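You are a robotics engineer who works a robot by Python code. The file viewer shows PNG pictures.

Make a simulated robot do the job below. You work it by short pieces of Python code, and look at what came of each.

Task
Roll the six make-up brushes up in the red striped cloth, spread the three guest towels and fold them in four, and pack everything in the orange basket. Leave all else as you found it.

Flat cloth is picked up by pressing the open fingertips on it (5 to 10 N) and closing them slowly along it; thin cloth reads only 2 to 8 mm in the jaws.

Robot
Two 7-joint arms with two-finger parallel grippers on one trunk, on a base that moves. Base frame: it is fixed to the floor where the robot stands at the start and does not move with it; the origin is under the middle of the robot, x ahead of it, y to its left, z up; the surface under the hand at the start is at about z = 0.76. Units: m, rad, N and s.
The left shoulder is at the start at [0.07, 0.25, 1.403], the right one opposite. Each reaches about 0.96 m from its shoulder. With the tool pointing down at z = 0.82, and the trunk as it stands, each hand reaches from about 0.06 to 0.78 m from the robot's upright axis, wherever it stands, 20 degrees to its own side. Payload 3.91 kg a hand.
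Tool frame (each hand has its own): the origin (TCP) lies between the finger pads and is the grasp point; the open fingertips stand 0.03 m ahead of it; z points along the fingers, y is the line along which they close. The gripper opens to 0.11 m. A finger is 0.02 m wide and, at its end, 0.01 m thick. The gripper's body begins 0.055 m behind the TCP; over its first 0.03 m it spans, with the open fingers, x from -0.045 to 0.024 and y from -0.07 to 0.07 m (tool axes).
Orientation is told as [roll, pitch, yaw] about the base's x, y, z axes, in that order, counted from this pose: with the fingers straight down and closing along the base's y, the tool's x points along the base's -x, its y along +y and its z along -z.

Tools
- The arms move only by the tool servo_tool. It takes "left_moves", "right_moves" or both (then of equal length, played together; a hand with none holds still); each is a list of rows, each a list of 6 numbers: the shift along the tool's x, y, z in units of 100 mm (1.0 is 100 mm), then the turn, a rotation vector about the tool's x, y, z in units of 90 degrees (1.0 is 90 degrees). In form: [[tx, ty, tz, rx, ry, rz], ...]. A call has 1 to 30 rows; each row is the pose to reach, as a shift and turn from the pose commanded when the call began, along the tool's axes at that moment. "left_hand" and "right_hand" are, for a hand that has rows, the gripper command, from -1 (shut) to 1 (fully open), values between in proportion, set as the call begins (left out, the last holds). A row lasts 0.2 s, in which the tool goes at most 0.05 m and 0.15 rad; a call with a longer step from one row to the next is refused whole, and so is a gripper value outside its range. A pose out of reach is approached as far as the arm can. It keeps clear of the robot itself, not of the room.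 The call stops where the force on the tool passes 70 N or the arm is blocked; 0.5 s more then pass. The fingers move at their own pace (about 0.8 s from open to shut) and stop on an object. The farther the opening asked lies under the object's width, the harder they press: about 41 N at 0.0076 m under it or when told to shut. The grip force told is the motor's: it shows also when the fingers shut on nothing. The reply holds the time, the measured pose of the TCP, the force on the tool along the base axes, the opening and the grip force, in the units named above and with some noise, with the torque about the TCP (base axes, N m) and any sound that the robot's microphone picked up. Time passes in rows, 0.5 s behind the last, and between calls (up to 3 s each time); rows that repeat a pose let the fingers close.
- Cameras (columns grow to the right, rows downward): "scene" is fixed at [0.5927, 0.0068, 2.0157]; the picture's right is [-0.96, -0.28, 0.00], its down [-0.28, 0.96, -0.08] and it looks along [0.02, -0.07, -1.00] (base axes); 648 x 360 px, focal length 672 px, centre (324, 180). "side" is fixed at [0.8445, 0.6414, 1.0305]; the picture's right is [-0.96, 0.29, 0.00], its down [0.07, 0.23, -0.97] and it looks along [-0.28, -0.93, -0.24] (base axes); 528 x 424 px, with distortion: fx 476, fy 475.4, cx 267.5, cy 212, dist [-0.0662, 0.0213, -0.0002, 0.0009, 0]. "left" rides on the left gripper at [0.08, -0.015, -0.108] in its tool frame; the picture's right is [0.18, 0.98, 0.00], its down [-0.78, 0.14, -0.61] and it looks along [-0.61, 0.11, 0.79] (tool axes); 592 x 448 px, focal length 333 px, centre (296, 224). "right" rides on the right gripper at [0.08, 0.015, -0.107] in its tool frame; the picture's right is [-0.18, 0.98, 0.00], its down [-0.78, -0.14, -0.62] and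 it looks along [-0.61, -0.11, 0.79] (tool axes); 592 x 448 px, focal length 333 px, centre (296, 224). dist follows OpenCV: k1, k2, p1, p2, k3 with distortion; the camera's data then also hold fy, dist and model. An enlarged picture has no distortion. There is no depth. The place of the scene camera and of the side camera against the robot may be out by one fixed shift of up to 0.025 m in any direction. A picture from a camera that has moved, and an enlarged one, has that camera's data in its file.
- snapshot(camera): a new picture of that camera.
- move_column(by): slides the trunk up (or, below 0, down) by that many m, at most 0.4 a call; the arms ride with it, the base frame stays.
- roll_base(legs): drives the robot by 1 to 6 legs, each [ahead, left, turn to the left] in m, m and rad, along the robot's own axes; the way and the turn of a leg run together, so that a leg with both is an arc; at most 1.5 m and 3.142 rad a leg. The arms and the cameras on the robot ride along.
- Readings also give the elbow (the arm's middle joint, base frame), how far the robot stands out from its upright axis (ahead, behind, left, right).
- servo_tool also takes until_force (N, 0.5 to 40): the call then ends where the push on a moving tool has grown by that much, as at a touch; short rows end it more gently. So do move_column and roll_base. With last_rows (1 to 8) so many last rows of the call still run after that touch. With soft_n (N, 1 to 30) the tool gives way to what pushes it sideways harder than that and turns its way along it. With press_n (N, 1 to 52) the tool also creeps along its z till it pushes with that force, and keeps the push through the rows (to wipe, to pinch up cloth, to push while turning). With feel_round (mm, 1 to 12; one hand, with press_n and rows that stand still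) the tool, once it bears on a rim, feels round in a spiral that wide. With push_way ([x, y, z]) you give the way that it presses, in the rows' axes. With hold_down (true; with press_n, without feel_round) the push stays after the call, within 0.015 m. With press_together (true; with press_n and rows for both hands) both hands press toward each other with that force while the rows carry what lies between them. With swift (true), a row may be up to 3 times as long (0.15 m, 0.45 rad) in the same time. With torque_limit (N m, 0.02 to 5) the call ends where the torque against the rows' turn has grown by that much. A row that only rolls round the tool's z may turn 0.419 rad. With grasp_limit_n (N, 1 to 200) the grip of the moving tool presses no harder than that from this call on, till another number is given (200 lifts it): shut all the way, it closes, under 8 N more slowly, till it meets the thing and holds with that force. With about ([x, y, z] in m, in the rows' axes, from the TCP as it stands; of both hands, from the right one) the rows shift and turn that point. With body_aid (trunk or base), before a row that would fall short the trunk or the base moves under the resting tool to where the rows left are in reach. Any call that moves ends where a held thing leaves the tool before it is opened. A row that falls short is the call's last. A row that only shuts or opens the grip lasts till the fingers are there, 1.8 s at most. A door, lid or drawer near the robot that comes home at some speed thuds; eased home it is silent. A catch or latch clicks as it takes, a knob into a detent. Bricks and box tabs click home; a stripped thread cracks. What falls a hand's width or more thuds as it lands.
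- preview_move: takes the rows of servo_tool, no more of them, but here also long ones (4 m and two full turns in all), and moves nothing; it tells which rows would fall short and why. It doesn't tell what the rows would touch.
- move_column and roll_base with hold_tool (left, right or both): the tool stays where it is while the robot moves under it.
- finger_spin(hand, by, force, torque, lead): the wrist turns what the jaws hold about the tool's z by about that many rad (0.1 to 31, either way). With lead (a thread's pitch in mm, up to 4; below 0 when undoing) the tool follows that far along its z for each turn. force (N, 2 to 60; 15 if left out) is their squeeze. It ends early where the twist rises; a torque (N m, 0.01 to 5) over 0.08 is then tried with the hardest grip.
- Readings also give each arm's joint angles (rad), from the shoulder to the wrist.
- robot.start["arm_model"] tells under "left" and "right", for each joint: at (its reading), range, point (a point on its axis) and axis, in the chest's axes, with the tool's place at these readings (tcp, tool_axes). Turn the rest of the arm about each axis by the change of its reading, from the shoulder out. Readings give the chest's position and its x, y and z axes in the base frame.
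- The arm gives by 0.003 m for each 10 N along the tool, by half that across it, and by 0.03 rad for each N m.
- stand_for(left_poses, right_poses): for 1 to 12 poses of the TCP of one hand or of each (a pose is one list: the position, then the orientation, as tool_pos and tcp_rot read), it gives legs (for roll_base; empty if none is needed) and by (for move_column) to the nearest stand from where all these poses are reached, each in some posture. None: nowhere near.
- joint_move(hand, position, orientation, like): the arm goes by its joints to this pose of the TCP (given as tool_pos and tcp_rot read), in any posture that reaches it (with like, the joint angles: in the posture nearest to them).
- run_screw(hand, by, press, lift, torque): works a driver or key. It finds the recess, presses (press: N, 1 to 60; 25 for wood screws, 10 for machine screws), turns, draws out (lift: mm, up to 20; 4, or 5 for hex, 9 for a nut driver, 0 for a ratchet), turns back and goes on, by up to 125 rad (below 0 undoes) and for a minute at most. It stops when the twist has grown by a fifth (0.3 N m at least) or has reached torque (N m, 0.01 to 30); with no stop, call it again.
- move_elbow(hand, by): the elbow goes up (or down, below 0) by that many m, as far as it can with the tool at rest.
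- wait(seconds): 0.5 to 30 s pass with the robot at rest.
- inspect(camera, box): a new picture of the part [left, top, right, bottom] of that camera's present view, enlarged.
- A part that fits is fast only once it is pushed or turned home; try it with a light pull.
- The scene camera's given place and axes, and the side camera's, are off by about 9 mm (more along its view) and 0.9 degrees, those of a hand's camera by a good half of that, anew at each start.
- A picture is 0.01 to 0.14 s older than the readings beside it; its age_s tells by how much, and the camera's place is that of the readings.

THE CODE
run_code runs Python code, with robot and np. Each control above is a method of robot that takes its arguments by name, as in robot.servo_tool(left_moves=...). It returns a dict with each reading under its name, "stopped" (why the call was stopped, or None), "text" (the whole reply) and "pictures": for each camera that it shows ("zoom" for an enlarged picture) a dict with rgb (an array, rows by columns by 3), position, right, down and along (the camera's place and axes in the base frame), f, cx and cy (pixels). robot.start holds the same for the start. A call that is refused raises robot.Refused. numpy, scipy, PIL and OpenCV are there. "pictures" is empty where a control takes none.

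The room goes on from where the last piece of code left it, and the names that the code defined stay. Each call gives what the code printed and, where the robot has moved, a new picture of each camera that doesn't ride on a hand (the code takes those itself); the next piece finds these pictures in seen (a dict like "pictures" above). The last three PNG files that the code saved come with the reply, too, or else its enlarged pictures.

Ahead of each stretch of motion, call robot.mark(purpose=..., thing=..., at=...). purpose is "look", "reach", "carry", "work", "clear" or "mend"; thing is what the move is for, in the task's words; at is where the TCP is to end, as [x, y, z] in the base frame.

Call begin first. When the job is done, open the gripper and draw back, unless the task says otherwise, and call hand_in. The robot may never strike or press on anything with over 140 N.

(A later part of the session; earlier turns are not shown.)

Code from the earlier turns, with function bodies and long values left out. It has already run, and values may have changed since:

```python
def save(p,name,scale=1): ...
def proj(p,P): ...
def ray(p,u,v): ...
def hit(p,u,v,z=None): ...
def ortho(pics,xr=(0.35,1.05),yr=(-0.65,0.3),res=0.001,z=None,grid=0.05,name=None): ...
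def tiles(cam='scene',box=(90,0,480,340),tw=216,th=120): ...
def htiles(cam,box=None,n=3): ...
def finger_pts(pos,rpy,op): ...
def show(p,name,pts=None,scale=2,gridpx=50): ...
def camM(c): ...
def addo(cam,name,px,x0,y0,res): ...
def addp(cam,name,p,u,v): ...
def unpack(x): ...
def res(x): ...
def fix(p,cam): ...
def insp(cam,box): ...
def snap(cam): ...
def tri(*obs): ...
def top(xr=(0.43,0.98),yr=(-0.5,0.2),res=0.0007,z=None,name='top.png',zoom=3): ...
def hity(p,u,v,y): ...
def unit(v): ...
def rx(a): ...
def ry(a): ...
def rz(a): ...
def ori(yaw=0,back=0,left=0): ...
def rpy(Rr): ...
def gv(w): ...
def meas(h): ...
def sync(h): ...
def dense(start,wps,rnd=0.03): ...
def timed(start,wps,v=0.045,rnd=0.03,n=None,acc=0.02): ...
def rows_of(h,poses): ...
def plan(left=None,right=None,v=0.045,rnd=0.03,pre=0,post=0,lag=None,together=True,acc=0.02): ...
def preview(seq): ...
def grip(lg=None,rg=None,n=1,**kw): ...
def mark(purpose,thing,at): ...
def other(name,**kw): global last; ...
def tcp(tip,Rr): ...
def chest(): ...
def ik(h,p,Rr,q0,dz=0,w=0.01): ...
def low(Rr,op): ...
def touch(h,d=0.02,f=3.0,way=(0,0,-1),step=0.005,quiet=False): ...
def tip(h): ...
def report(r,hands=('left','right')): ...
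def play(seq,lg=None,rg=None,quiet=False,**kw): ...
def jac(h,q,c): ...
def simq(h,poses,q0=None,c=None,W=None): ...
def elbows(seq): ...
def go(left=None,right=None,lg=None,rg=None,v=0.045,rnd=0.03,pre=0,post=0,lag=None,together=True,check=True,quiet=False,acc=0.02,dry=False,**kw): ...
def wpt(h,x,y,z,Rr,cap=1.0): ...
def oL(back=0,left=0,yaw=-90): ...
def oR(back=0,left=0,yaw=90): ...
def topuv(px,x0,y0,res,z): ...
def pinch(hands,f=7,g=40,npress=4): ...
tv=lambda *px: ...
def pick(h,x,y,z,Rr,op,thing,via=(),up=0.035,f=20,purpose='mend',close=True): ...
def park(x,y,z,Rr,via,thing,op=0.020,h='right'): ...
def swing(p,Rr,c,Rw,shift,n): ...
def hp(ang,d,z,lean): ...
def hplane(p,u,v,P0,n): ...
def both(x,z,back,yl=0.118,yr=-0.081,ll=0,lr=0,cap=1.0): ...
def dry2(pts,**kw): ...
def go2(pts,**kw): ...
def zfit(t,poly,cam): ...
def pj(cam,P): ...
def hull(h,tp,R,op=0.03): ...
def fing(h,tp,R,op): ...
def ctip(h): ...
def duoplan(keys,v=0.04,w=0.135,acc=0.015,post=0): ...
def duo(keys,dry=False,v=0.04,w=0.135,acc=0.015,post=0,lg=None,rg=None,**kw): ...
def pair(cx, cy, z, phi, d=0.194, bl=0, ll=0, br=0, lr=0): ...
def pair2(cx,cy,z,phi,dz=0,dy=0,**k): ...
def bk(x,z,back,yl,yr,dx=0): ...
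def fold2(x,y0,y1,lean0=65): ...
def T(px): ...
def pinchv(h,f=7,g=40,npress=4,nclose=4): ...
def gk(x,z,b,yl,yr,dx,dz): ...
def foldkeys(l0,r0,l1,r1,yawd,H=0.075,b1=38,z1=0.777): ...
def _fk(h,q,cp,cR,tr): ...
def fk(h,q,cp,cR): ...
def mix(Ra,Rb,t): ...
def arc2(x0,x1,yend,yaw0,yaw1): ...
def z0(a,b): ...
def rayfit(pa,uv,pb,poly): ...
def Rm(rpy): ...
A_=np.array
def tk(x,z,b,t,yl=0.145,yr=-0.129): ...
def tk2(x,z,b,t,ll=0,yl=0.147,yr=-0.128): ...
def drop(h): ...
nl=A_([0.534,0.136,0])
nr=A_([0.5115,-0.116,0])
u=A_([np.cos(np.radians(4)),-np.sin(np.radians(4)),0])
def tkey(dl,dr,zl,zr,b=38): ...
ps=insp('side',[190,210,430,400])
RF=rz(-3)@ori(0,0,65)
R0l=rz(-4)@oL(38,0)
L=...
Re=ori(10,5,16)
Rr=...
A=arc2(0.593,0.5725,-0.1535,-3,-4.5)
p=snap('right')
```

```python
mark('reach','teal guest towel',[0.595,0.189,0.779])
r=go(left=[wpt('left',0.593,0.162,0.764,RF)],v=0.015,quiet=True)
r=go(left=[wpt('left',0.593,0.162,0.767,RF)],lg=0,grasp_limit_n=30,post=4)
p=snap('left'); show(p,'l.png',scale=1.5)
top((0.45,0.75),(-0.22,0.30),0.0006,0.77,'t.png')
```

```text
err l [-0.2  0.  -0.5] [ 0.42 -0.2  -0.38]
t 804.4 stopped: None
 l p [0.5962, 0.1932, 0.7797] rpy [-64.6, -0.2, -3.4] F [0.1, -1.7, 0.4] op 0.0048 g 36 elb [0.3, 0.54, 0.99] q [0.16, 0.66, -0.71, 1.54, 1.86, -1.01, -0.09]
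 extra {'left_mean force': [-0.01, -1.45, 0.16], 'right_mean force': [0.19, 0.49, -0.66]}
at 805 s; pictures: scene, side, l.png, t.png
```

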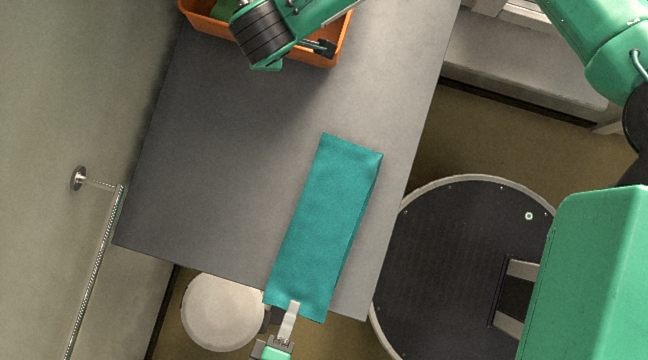

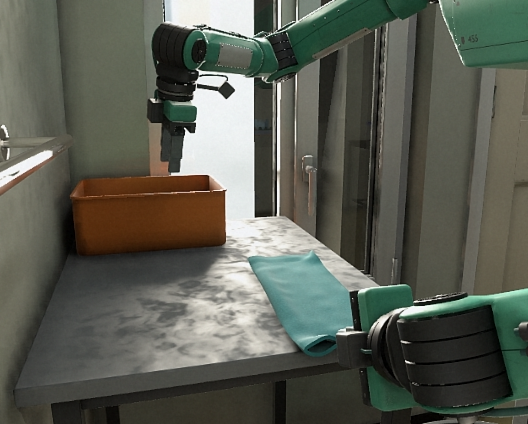

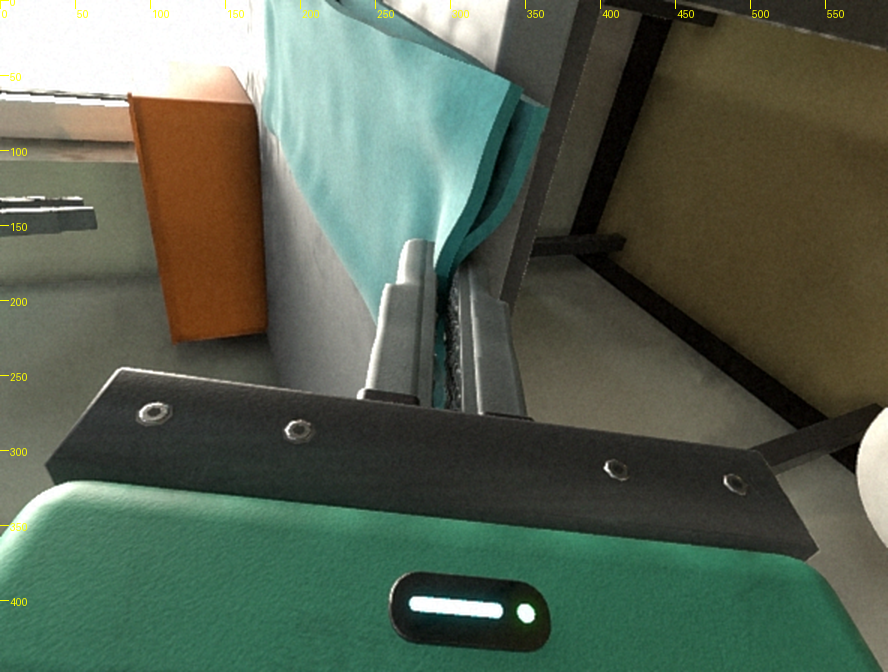

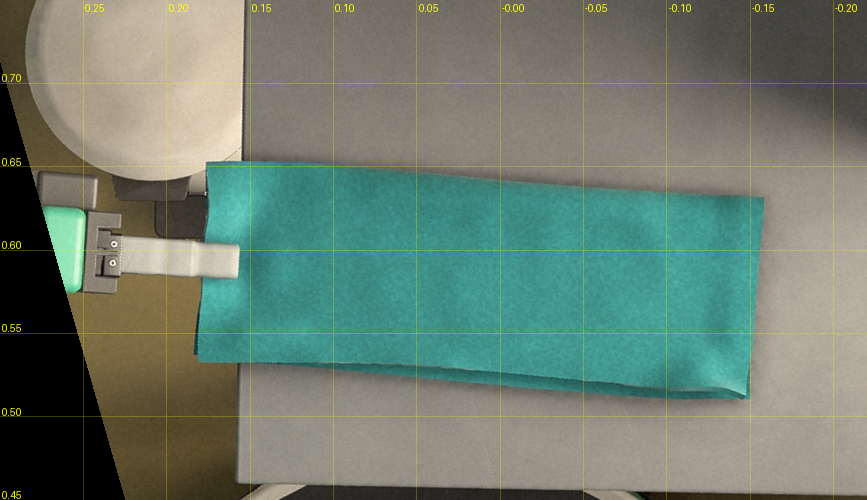

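```python
mark('work','teal guest towel',[0.573,-0.139,0.814])
r=go(left=A,v=0.033)
p=snap('left'); show(p,'l.png',scale=1.5)
p=insp('side',[200,190,410,360]); show(p,'s.png',scale=1.5)
print(ctip('left'))
```

```text
err l [-1.3 -0.  -1.6] [ 0.3  -0.2  -0.54]
t 808.2 stopped: None
 l p [0.5728, -0.1357, 0.8124] rpy [10.3, -0.2, -5.0] F [-0.6, -0.5, 0.3] op 0.0050 g 26 elb [0.5, 0.2, 1.02] q [0.75, -0.21, -1.46, 1.24, 0.67, -1.73, 1.33]
[ 0.57120873 -0.13450661  0.78235577]
at 808 s; pictures: scene, side, l.png, s.png
```

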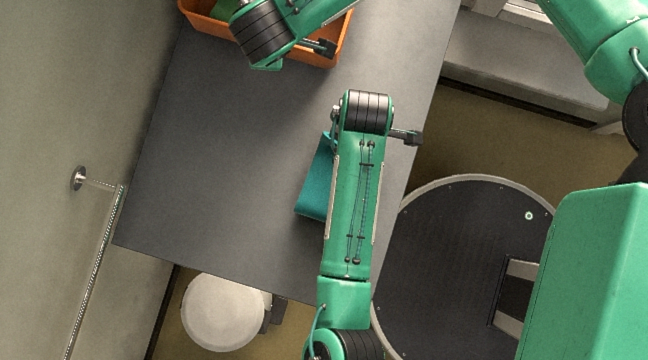

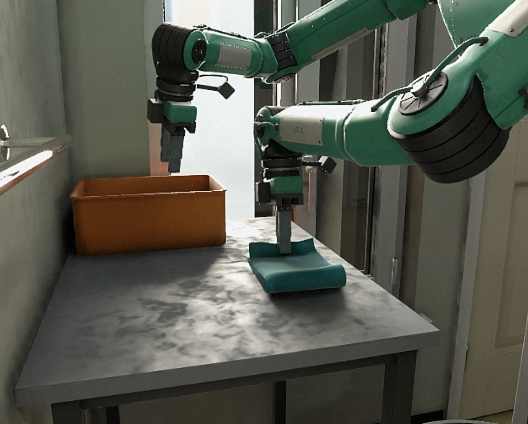

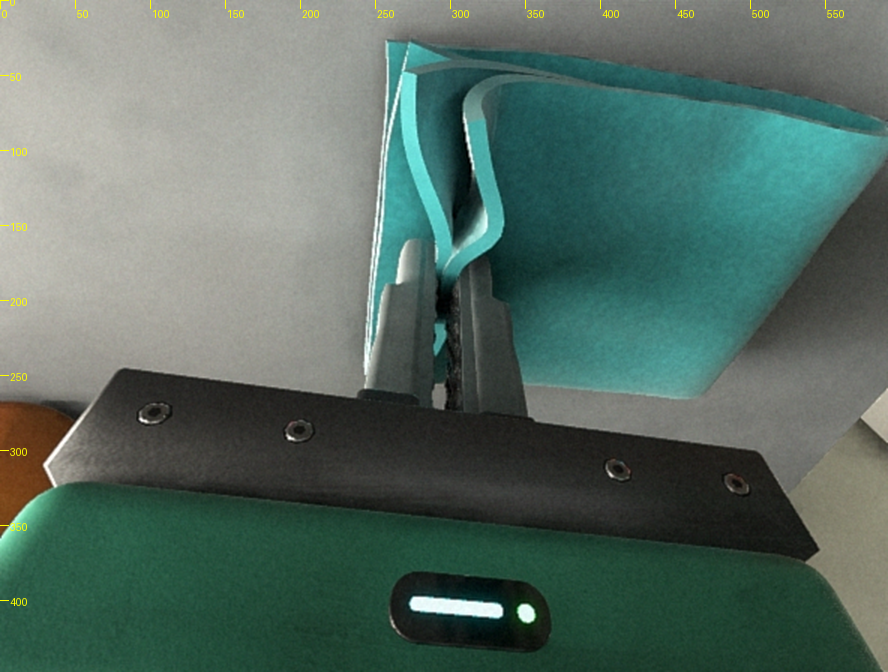

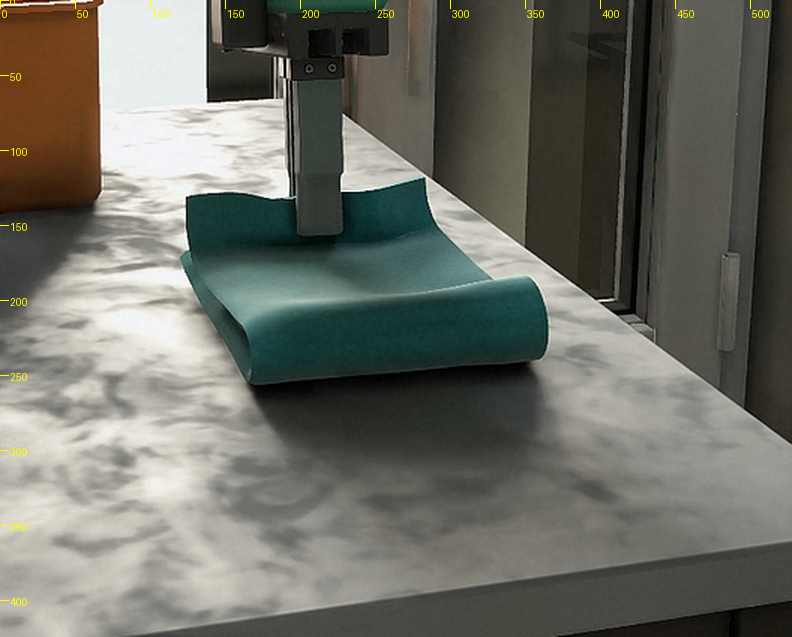

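```python
Rz_=rz(-4.5)@ori(0,0,-10)
mark('clear','teal guest towel',[0.52,0.37,0.93])
W1=[wpt('left',0.571,-0.153,0.792,Rz_),wpt('left',0.5705,-0.159,0.835,Rz_)]
W2=[wpt('left',0.575,-0.12,0.868,rz(-4)@ori(0,0,-5)),wpt('left',0.56,0.12,0.89,ori(0,3,6)),wpt('left',0.53,0.36,0.90,ori(0,6,10))]
r=go(left=W1+W2,dry=True)
r=go(left=W1,lg=0.022,pre=1,v=0.02,quiet=True)
r=go(left=W2,lg=0.05)
top((0.46,0.70),(-0.20,0.06),0.0003,0.775,'t.png',zoom=4)
p=insp('side',[200,190,410,360]); show(p,'s.png',scale=1.5)
```

```text
16 every row is in reach {'left': {'ymin': np.float64(0.175), 'ymax': np.float64(0.684), 'zmin': np.float64(1.013), 'end': array([0.29, 0.68, 1.21]), 'q': array([ 0.43,  1.34, -0.97,  2.3 ,  1.06, -1.14,  0.96]), 'margin': array([1.58, 0.14, 1.12, 0.2 , 1.8 , 0.15, 1.61])}}
  err l [ 1.3 -0.5  2.8] [ 0.37  0.13 -0.32]
t 813.6 stopped: None
 l p [0.5302, 0.3687, 0.9327] rpy [-9.7, -5.8, 0.7] F [-0.8, -0.9, -0.3] op 0.0501 g 0 elb [0.29, 0.69, 1.21] q [0.5, 1.35, -1.04, 2.32, 1.07, -1.14, 0.97]
at 814 s; pictures: scene, side, t.png, s.png
```

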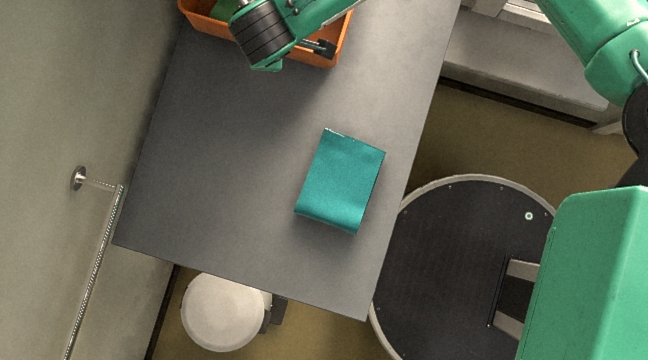

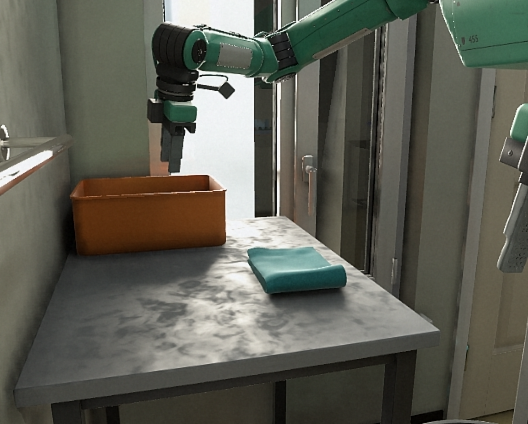

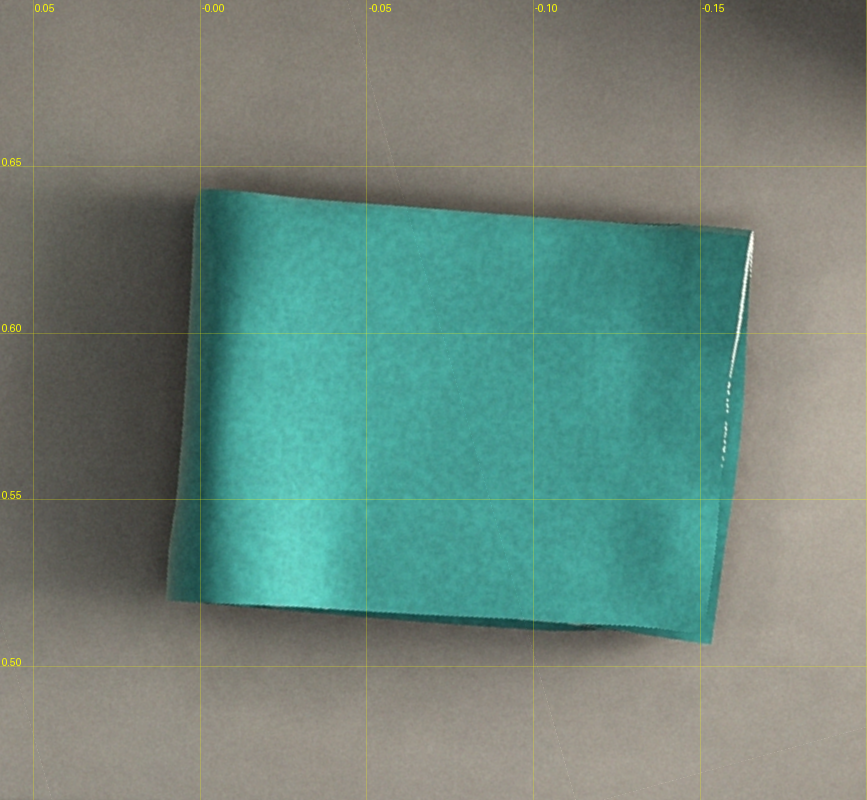

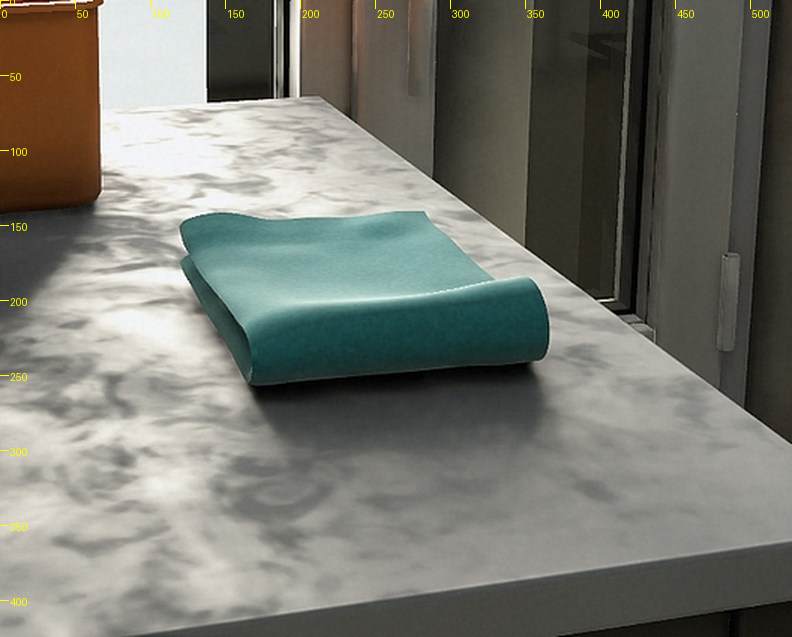

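```python
prb=insp('right',[100,0,340,260]); show(prb,'r.png',scale=1.8); print(prb['position'])
prb0=snap('right')
pcb=insp('scene',[170,0,360,80]); show(pcb,'c.png',scale=1.5)
```

```text
[ 0.65529199 -0.24236601  1.05007482]
at 814 s; pictures: r.png, c.png
```

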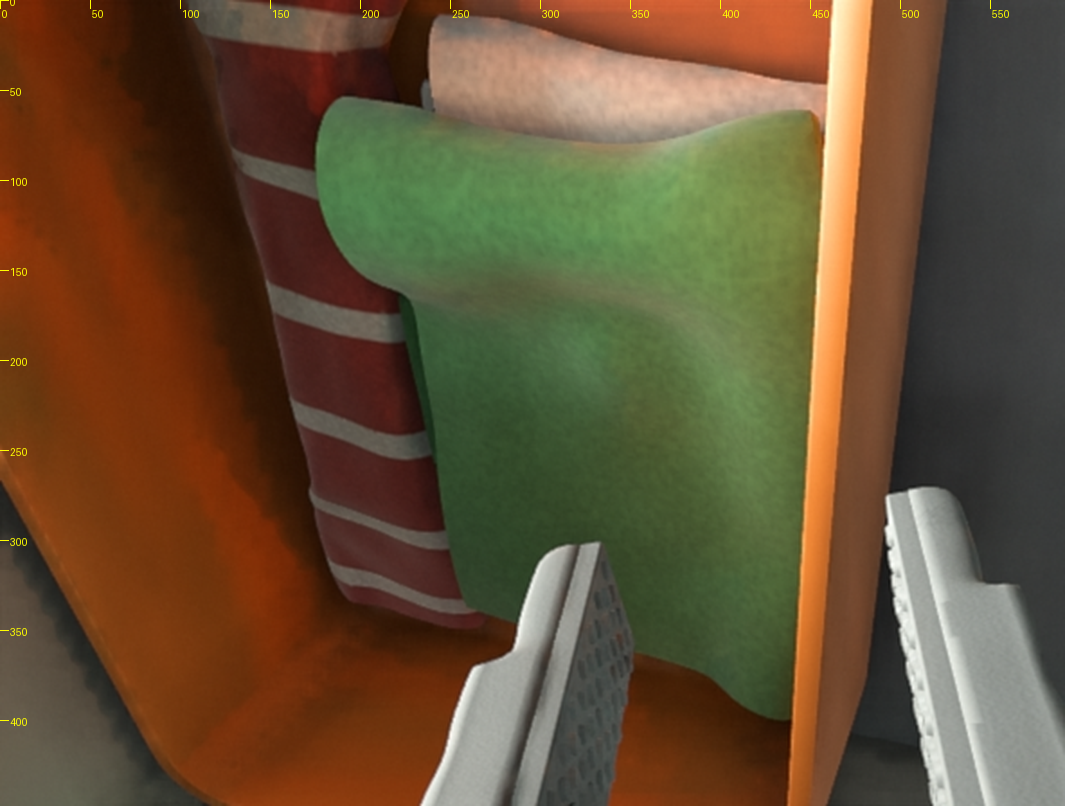

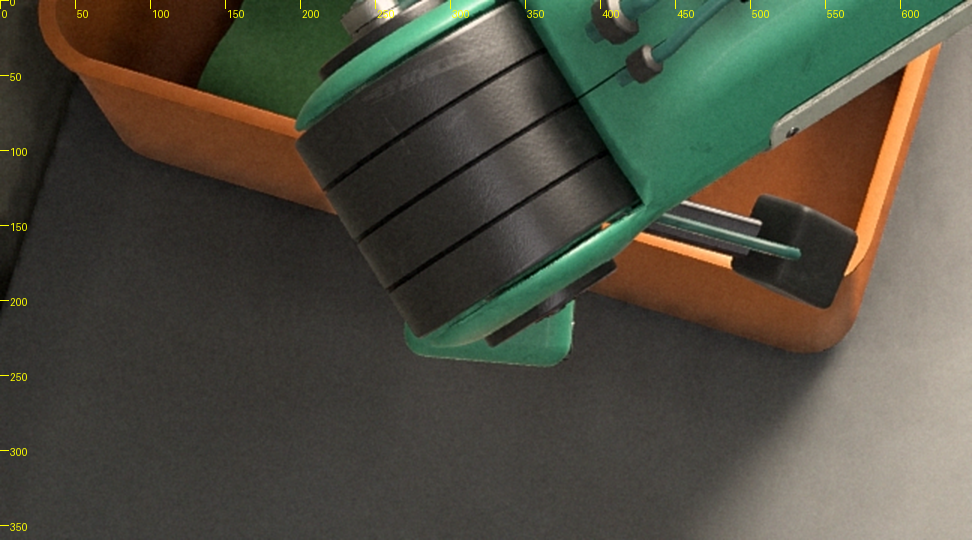

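```python
for uv in ((190,55),(177,80),(178,110),(195,148),(222,163),(235,200),(248,270),(260,335),(240,15),(238,45)):
    print(uv,[hity(prb,*uv,y).round(3) for y in (-0.405,-0.412)])
```

```text
(190, 55) [array([ 0.714, -0.405,  0.824]), array([ 0.716, -0.412,  0.814])]
(177, 80) [array([ 0.72 , -0.405,  0.836]), array([ 0.723, -0.412,  0.827])]
(178, 110) [array([ 0.73 , -0.405,  0.84 ]), array([ 0.733, -0.412,  0.831])]
(195, 148) [array([ 0.746, -0.405,  0.836]), array([ 0.75 , -0.412,  0.827])]
(222, 163) [array([ 0.759, -0.405,  0.819]), array([ 0.763, -0.412,  0.809])]
(235, 200) [array([ 0.778, -0.405,  0.816]), array([ 0.784, -0.412,  0.806])]
(248, 270) [array([ 0.816, -0.405,  0.819]), array([ 0.823, -0.412,  0.809])]
(260, 335) [array([ 0.857, -0.405,  0.822]), array([ 0.865, -0.412,  0.812])]
(240, 15) [array([ 0.707, -0.405,  0.78 ]), array([ 0.709, -0.412,  0.769])]
(238, 45) [array([ 0.717, -0.405,  0.787]), array([ 0.72 , -0.412,  0.775])]
at 814 s; pictures: none, as the robot has not moved
```

```python
RS=rz(-3.7)@ori(0,0,33)
xm,ny=0.581,0.005
W=[wpt('right',0.70,-0.19,0.92,mix(Re,RS,0.35)),wpt('right',0.61,-0.04,0.87,mix(Re,RS,0.85)),wpt('right',xm+0.0005,ny-0.007,0.83,RS),wpt('right',xm-0.001,ny-0.015,0.80,RS)]
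Wc=[wpt('right',xm-0.001,ny-0.02,0.775,RS),wpt('right',0.58,-0.035,0.83,rz(-4)@ori(0,3,28)),wpt('right',0.59,-0.08,0.91,ori(-10,6,22)),wpt('right',0.63,-0.14,1.0,ori(-35,6,18)),wpt('right',0.69,-0.23,1.06,ori(-65,0,16)),wpt('right',0.715,-0.335,1.055,ori(-91,-5,15))]
Wl=[wpt('right',0.715,-0.34,1.0,ori(-91,-6,14)),wpt('right',0.745,-0.343,0.972,ori(-91,-6,12)),wpt('right',0.795,-0.346,0.912,ori(-91,-5,10)),wpt('right',0.835,-0.348,0.858,ori(-91,-3,9)),wpt('right',0.852,-0.349,0.824,ori(-91,-2,8))]
for WW in (W,W+Wc,W+Wc+Wl[:1],W+Wc+Wl):
    try: r=go(right=WW,dry=True,v=0.05)
    except Exception as e: print('ERR',str(e)[:600])
```

```text
11 every row is in reach {'right': {'ymin': np.float64(-0.476), 'ymax': np.float64(-0.249), 'zmin': np.float64(1.012), 'end': array([ 0.5 , -0.25,  1.01]), 'q': array([ 0.74,  0.18, -1.45,  1.59,  0.68, -2.1 ,  1.42]), 'margin': array([ 1.9 ,  0.58,  1.11,  0.67,  1.96, -0.16,  1.58])}}
24 every row is in reach {'right': {'ymin': np.float64(-0.476), 'ymax': np.float64(-0.25), 'zmin': np.float64(1.015), 'end': array([ 0.46, -0.47,  1.11]), 'q': array([ 0.8 ,  0.76, -0.56,  1.8 ,  0.88, -2.26,  2.13]), 'margin': array([ 1.89,  0.58,  1.12,  0.39,  1.95, -0.29,  0.87])}}
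25 every row is in reach {'right': {'ymin': np.float64(-0.476), 'ymax': np.float64(-0.25), 'zmin': np.float64(1.015), 'end': array([ 0.44, -0.47,  1.09]), 'q': array([ 0.71,  0.76, -0.58,  1.76,  0.85, -2.15,  2.11]), 'margin': array([ 1.87,  0.58,  1.12,  0.39,  1.95, -0.29,  0.88])}}
30 every row is in reach {'right': {'ymin': np.float64(-0.476), 'ymax': np.float64(-0.25), 'zmin': np.float64(1.014), 'end': array([ 0.5 , -0.39,  1.07]), 'q': array([ 0.8 ,  0.52, -0.7 ,  1.02,  0.69, -1.6 ,  1.81]), 'margin': array([ 1.88,  0.58,  1.12,  0.39,  1.95, -0.29,  0.88])}}
at 814 s; pictures: scene, side
```

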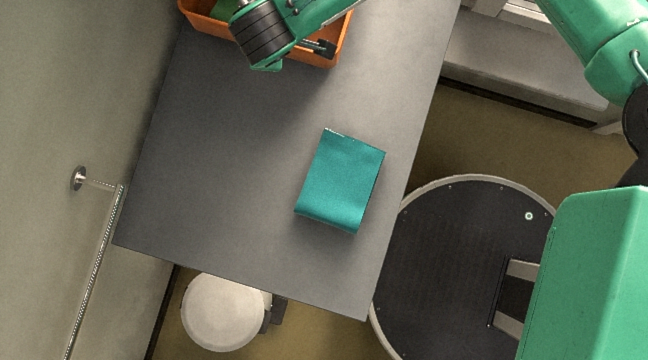

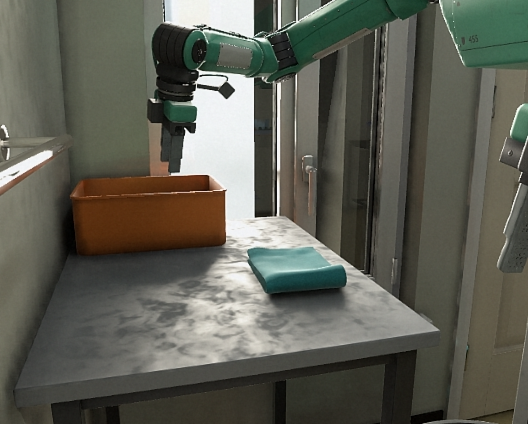

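```python
mark('reach','teal guest towel',[xm,0.005,0.803])
r=go(right=W,rg=0.042)
p=snap('right'); show(p,'r.png',scale=1.5)
top((0.62,0.95),(-0.42,-0.25),0.0005,0.82,'t.png',zoom=3)
p=insp('side',[200,190,410,360]); show(p,'s.png',scale=1.5)
```

```text
err r [-0.4 -1.1 -0.8] [-0.28  0.19 -0.08]
t 816.7 stopped: None
 r p [0.5797, 0.0042, 0.8244] rpy [-33.3, 0.2, -3.8] F [0.7, 0.2, -0.7] op 0.0420 g 0 elb [0.6, -0.23, 1.14] q [1.17, 0.12, -1.98, 1.6, 1.21, -1.74, 1.71]
at 817 s; pictures: scene, side, r.png, t.png, s.png
```

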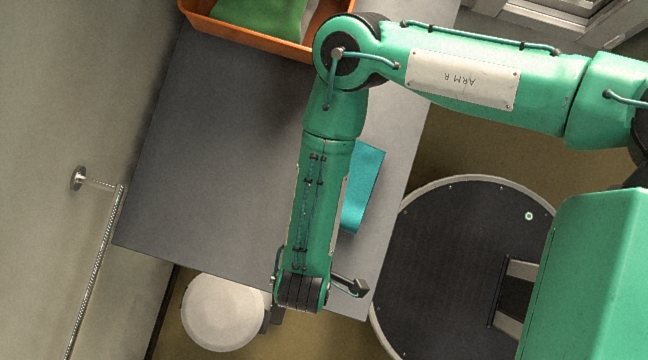

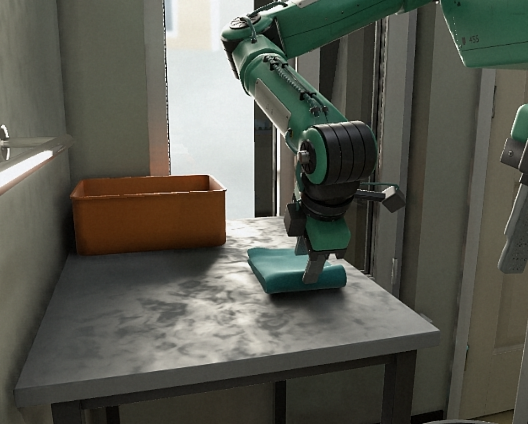

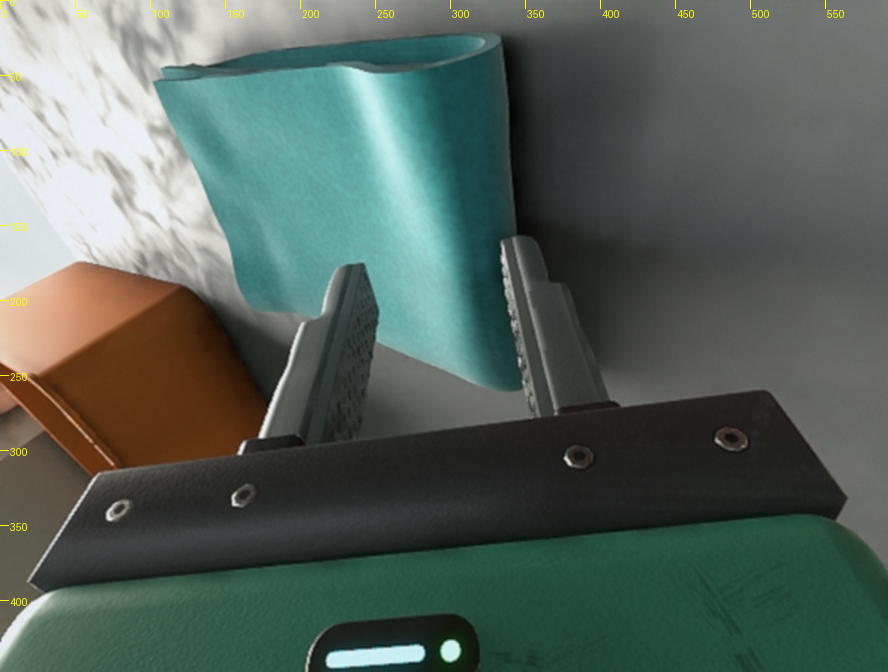

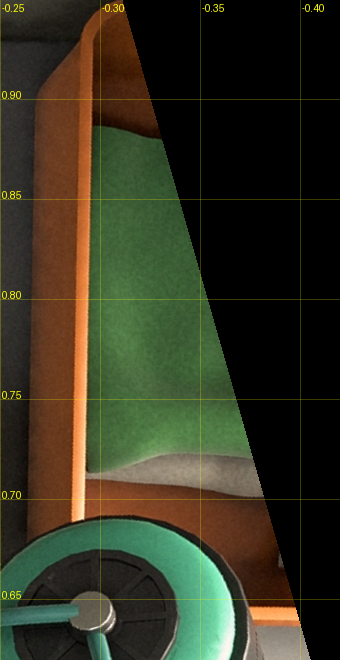

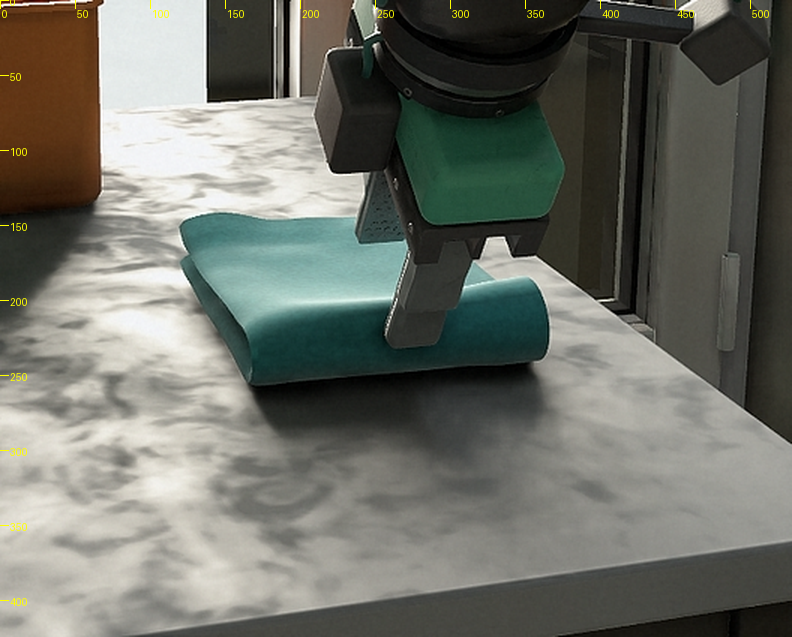

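```python
Wc=[wpt('right',0.58,-0.035,0.83,rz(-4)@ori(0,3,28)),wpt('right',0.59,-0.08,0.91,ori(-10,6,22)),wpt('right',0.635,-0.14,1.0,ori(-35,4,18)),wpt('right',0.695,-0.23,1.06,ori(-65,-3,17)),wpt('right',0.72,-0.328,1.055,ori(-91,-9,17))]
Wl=[wpt('right',0.718,-0.335,1.0,ori(-91,-10,17)),wpt('right',0.745,-0.341,0.972,ori(-91,-9,13)),wpt('right',0.795,-0.346,0.912,ori(-91,-6,10)),wpt('right',0.835,-0.348,0.858,ori(-91,-3,9)),wpt('right',0.852,-0.349,0.824,ori(-91,-2,8))]
ok=True
for WW in (Wc,Wc+Wl[:1],Wc+Wl):
    try: r=go(right=WW,dry=True,v=0.045)
    except Exception as e: print('ERR',str(e)[:600]); ok=False
mark('reach','teal guest towel',[xm,-0.001,0.797])
r=go(right=[wpt('right',xm-0.001,ny-0.0135,0.787,RS),wpt('right',xm-0.001,ny-0.016,0.7775,RS)],v=0.012,quiet=True)
r=go(right=[wpt('right',xm-0.0015,ny-0.022,0.772,RS)],v=0.002,rg=0,grasp_limit_n=7,post=3)
r=grip(rg=0,n=2,grasp_limit_n=30)
p=snap('right'); show(p,'r.png',scale=1.5)
p=insp('side',[200,190,410,360]); show(p,'s.png',scale=1.5)
```

```text
16 every row is in reach {'right': {'ymin': np.float64(-0.512), 'ymax': np.float64(-0.243), 'zmin': np.float64(1.148), 'end': array([ 0.48, -0.51,  1.3 ]), 'q': array([ 1.54,  0.95, -1.64,  1.74,  1.45, -1.81,  2.39]), 'margin': array([1.42, 0.56, 0.59, 0.41, 1.42, 0.2 , 0.61])}}
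17 every row is in reach {'right': {'ymin': np.float64(-0.511), 'ymax': np.float64(-0.243), 'zmin': np.float64(1.148), 'end': array([ 0.48, -0.51,  1.28]), 'q': array([ 1.47,  0.95, -1.67,  1.7 ,  1.4 , -1.72,  2.38]), 'margin': array([1.42, 0.56, 0.59, 0.41, 1.42, 0.21, 0.62])}}
22 every row is in reach {'right': {'ymin': np.float64(-0.511), 'ymax': np.float64(-0.243), 'zmin': np.float64(1.148), 'end': array([ 0.54, -0.43,  1.19]), 'q': array([ 1.22,  0.67, -1.66,  1.02,  1.36, -1.25,  2.02]), 'margin': array([1.42, 0.56, 0.59, 0.41, 1.42, 0.21, 0.62])}}
  err r [-0.2 -0.   0.2] [-0.1   0.29 -0.14]
t 819.5 stopped: None
 r p [0.5794, -0.0017, 0.7974] rpy [-33.1, 0.3, -3.8] F [0.9, 0.1, 0.4] op 0.0185 g 1 elb [0.59, -0.23, 1.13] q [1.13, 0.12, -2.0, 1.55, 1.17, -1.7, 1.69]
 extra {'left_mean force': [-0.65, -0.84, -0.13], 'right_mean force': [0.86, 0.71, 0.97]}
  err r [-0.1 -0.6  0. ] [-0.3  -0.1  -0.14]
t 820.3 stopped: None
 r p [0.5793, -0.0023, 0.7974] rpy [-33.3, -0.1, -3.8] F [1.3, 0.5, 1.1] op 0.0109 g 25 elb [0.59, -0.23, 1.13] q [1.14, 0.12, -2.01, 1.55, 1.18, -1.69, 1.7]
 extra {'left_mean force': [-0.64, -0.8, -0.19], 'right_mean force': [1.19, 0.3, 0.89]}
at 820 s; pictures: scene, side, r.png, s.png
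```

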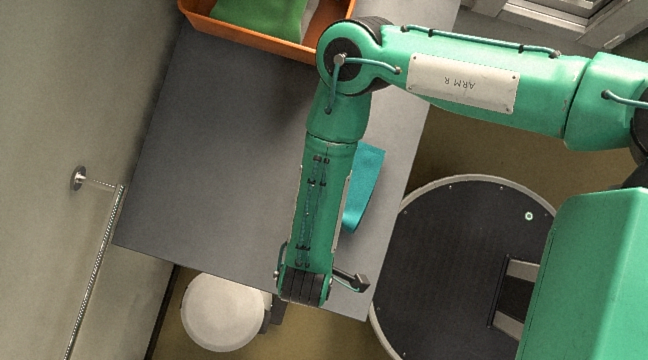

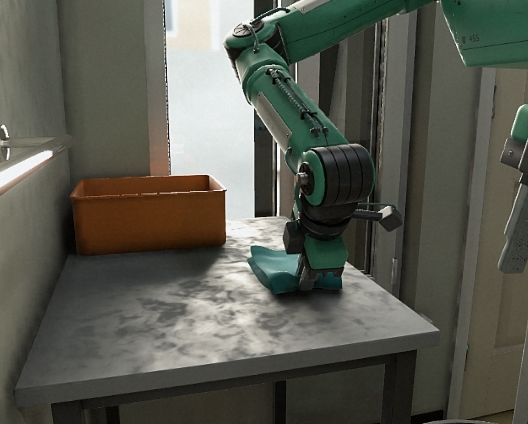

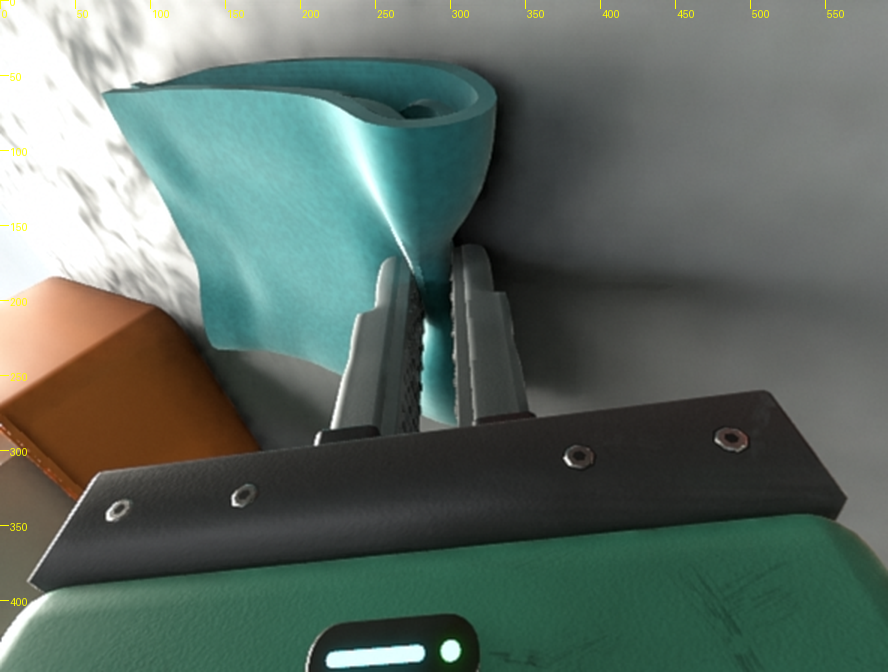

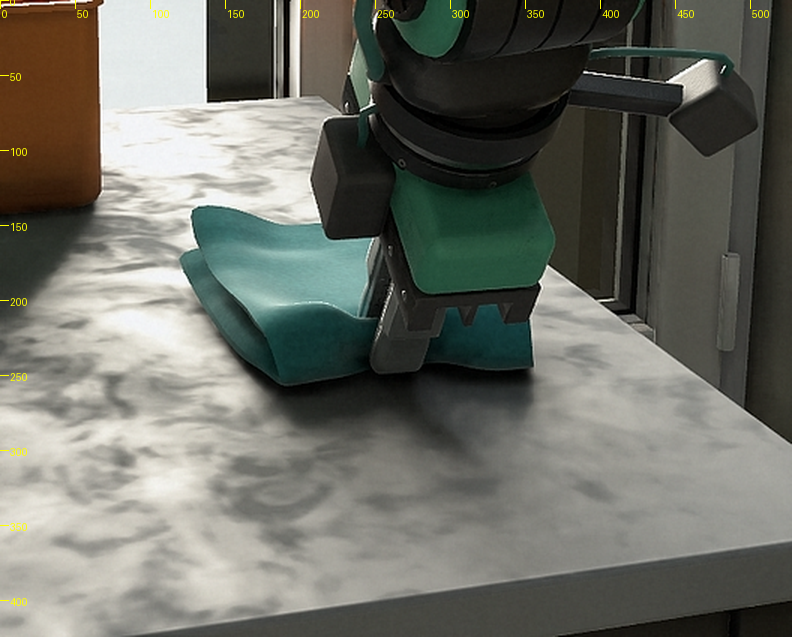

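```python
p=insp('right',[240,140,340,290]); show(p,'r.png',scale=1.8)
p=insp('side',[270,250,340,305]); show(p,'s.png',scale=1.5)
```

```text
at 820 s; pictures: r.png, s.png
```

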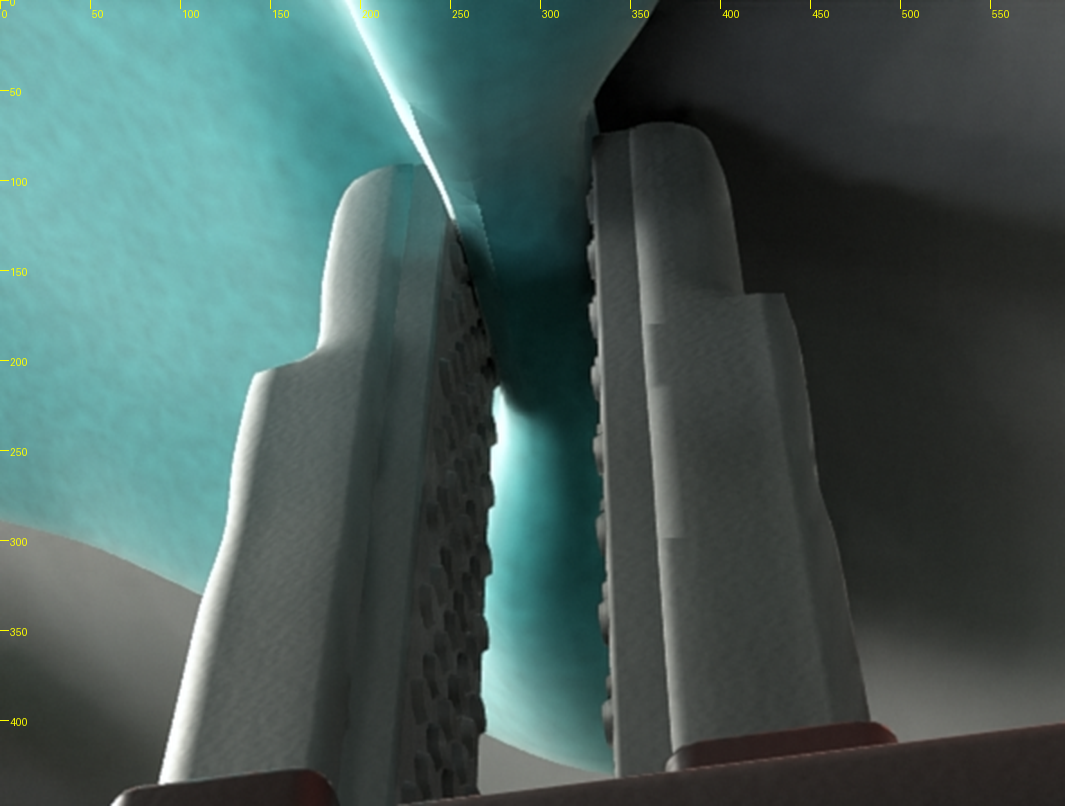

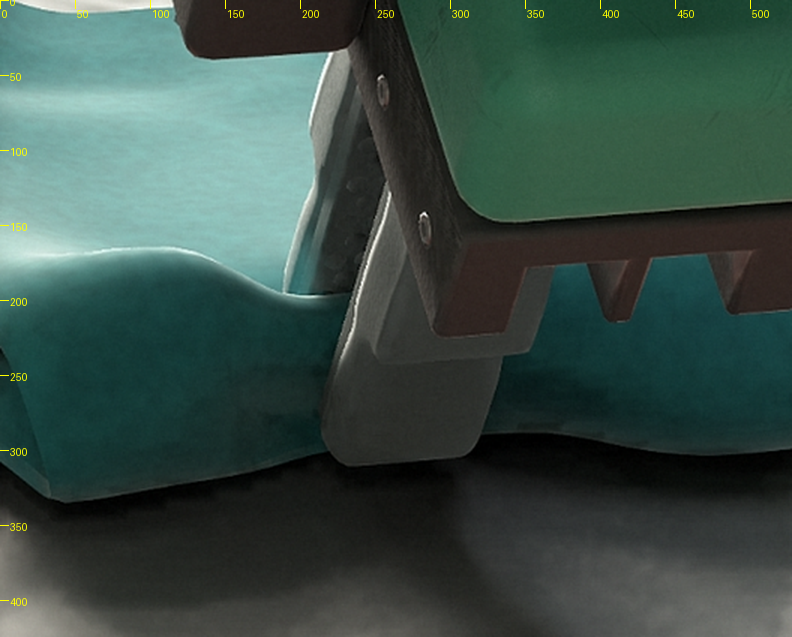

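```python
RS2=rz(-3.7)@ori(0,0,25)
mark('mend','teal guest towel',[xm,-0.006,0.806])
r=go(right=[wpt('right',xm-0.0015,ny-0.022,0.781,RS2)],v=0.012,rg=0.048,post=1)
p=snap('right'); show(p,'r.png',scale=1.5); prn=p
p=insp('side',[230,230,370,320]); show(p,'s.png',scale=1.5); psn=p
top((0.46,0.70),(-0.20,0.06),0.0004,0.775,'t.png',zoom=4)
```

```text
err r [-0.4  0.4 -0.2] [-0.28 -0.15  0.2 ]
t 822.0 stopped: None
 r p [0.5789, -0.0049, 0.808] rpy [-25.3, -0.2, -3.5] F [0.7, 0.1, -0.8] op 0.0479 g 0 elb [0.59, -0.26, 1.14] q [1.16, 0.2, -1.98, 1.66, 1.13, -1.6, 1.7]
at 822 s; pictures: scene, side, r.png, s.png, t.png
```

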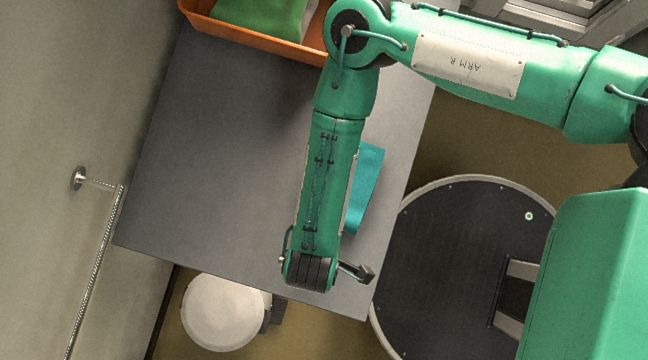

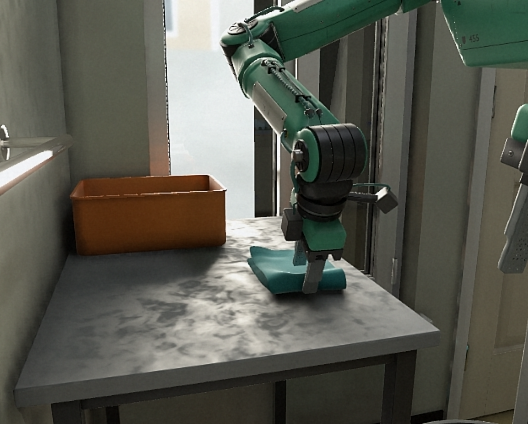

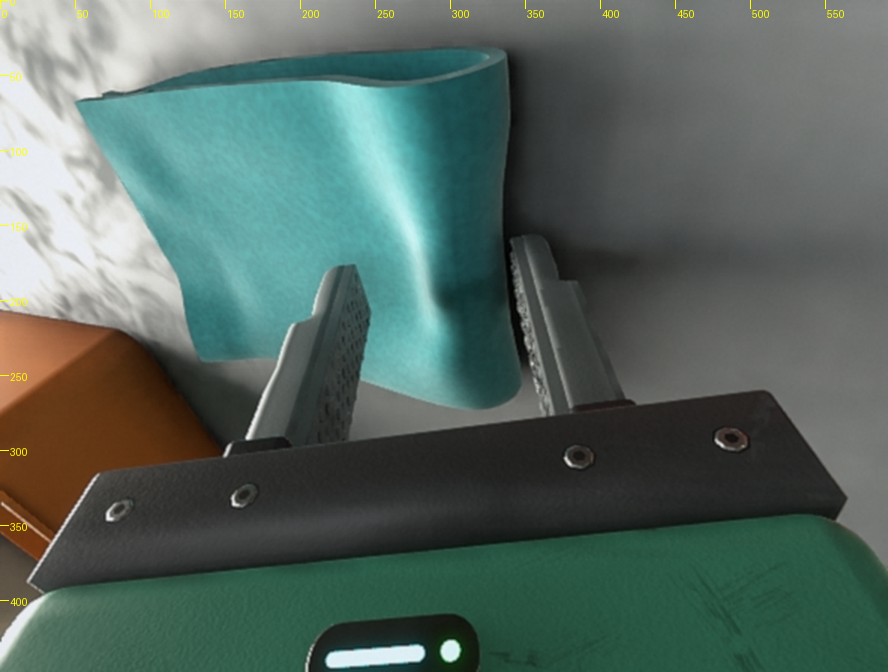

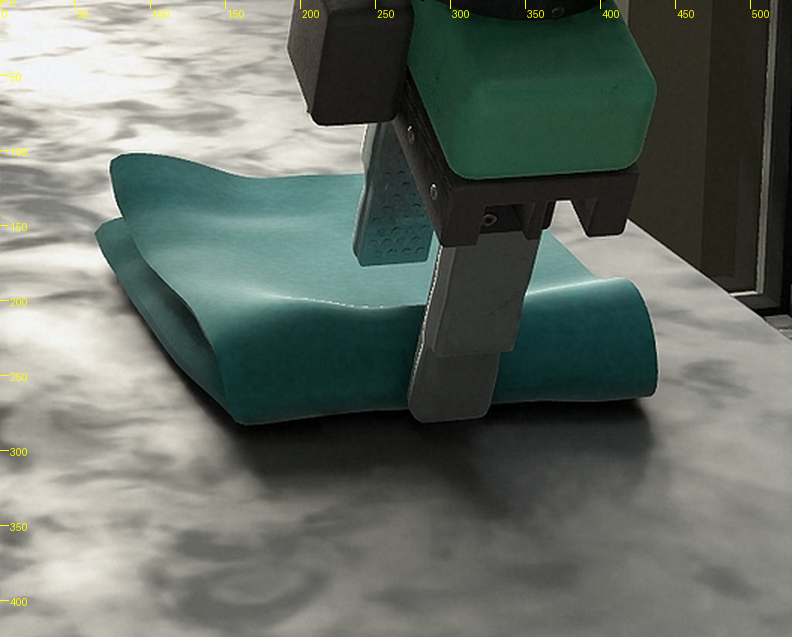

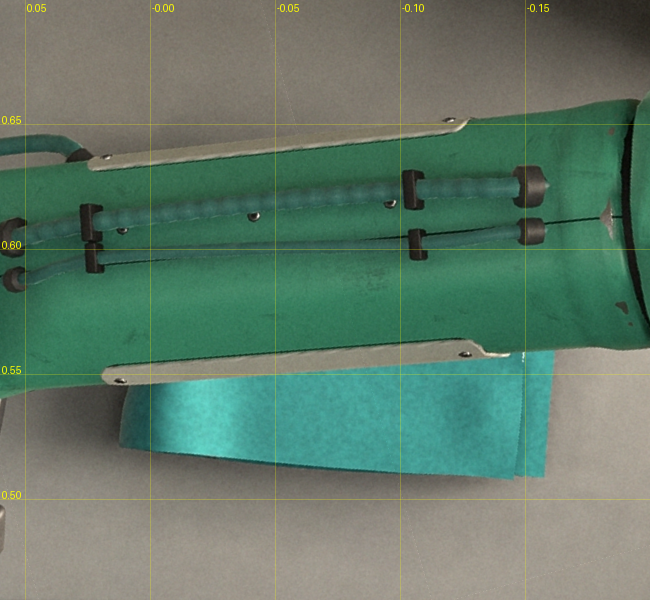

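```python
RS2=rz(-3.7)@ori(0,0,20)
mark('reach','teal guest towel',[xm,-0.018,0.798])
r=go(right=[wpt('right',xm-0.0015,-0.0175,0.7725,RS2)],v=0.01,rg=0.044,quiet=False)
r=go(right=[wpt('right',xm-0.002,-0.028,0.770,RS2)],v=0.002,rg=0,grasp_limit_n=7,post=3)
r=grip(rg=0,n=2,grasp_limit_n=30)
p=insp('right',[200,60,380,290]); show(p,'r.png',scale=1.6)
p=insp('side',[230,230,370,320]); show(p,'s.png',scale=1.5)
top((0.46,0.70),(-0.20,0.06),0.0004,0.775,'t.png',zoom=4)
```

```text
err r [ 0.2 -0.4 -0.4] [-0.27  0.13  0.21]
t 823.2 stopped: None
 r p [0.5794, -0.0087, 0.8003] rpy [-20.3, 0.1, -3.5] F [0.1, 0.5, -0.9] op 0.0437 g 0 elb [0.58, -0.28, 1.13] q [1.14, 0.25, -1.96, 1.69, 1.1, -1.52, 1.69]
  err r [-0.6  0.4  0.5] [-0.38  0.25  0.21]
t 825.2 stopped: None
 r p [0.5781, -0.0184, 0.7987] rpy [-20.4, 0.2, -3.5] F [0.6, -0.3, 2.0] op 0.0165 g 3 elb [0.58, -0.29, 1.13] q [1.14, 0.27, -1.97, 1.7, 1.09, -1.52, 1.68]
 extra {'left_mean force': [-0.63, -0.92, -0.27], 'right_mean force': [0.5, 0.34, 1.15]}
  err r [ 0.3 -0.3  1.3] [-0.21  0.24  0.21]
t 826.3 stopped: None
 r p [0.5784, -0.0187, 0.8] rpy [-20.2, 0.2, -3.5] F [-0.5, -0.5, 2.9] op 0.0095 g 26 elb [0.58, -0.29, 1.14] q [1.14, 0.28, -1.96, 1.71, 1.09, -1.52, 1.68]
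 extra {'left_mean force': [-0.64, -0.93, -0.29], 'right_mean force': [-0.3, -0.61, 3.23]}
at 826 s; pictures: scene, side, r.png, s.png, t.png
```

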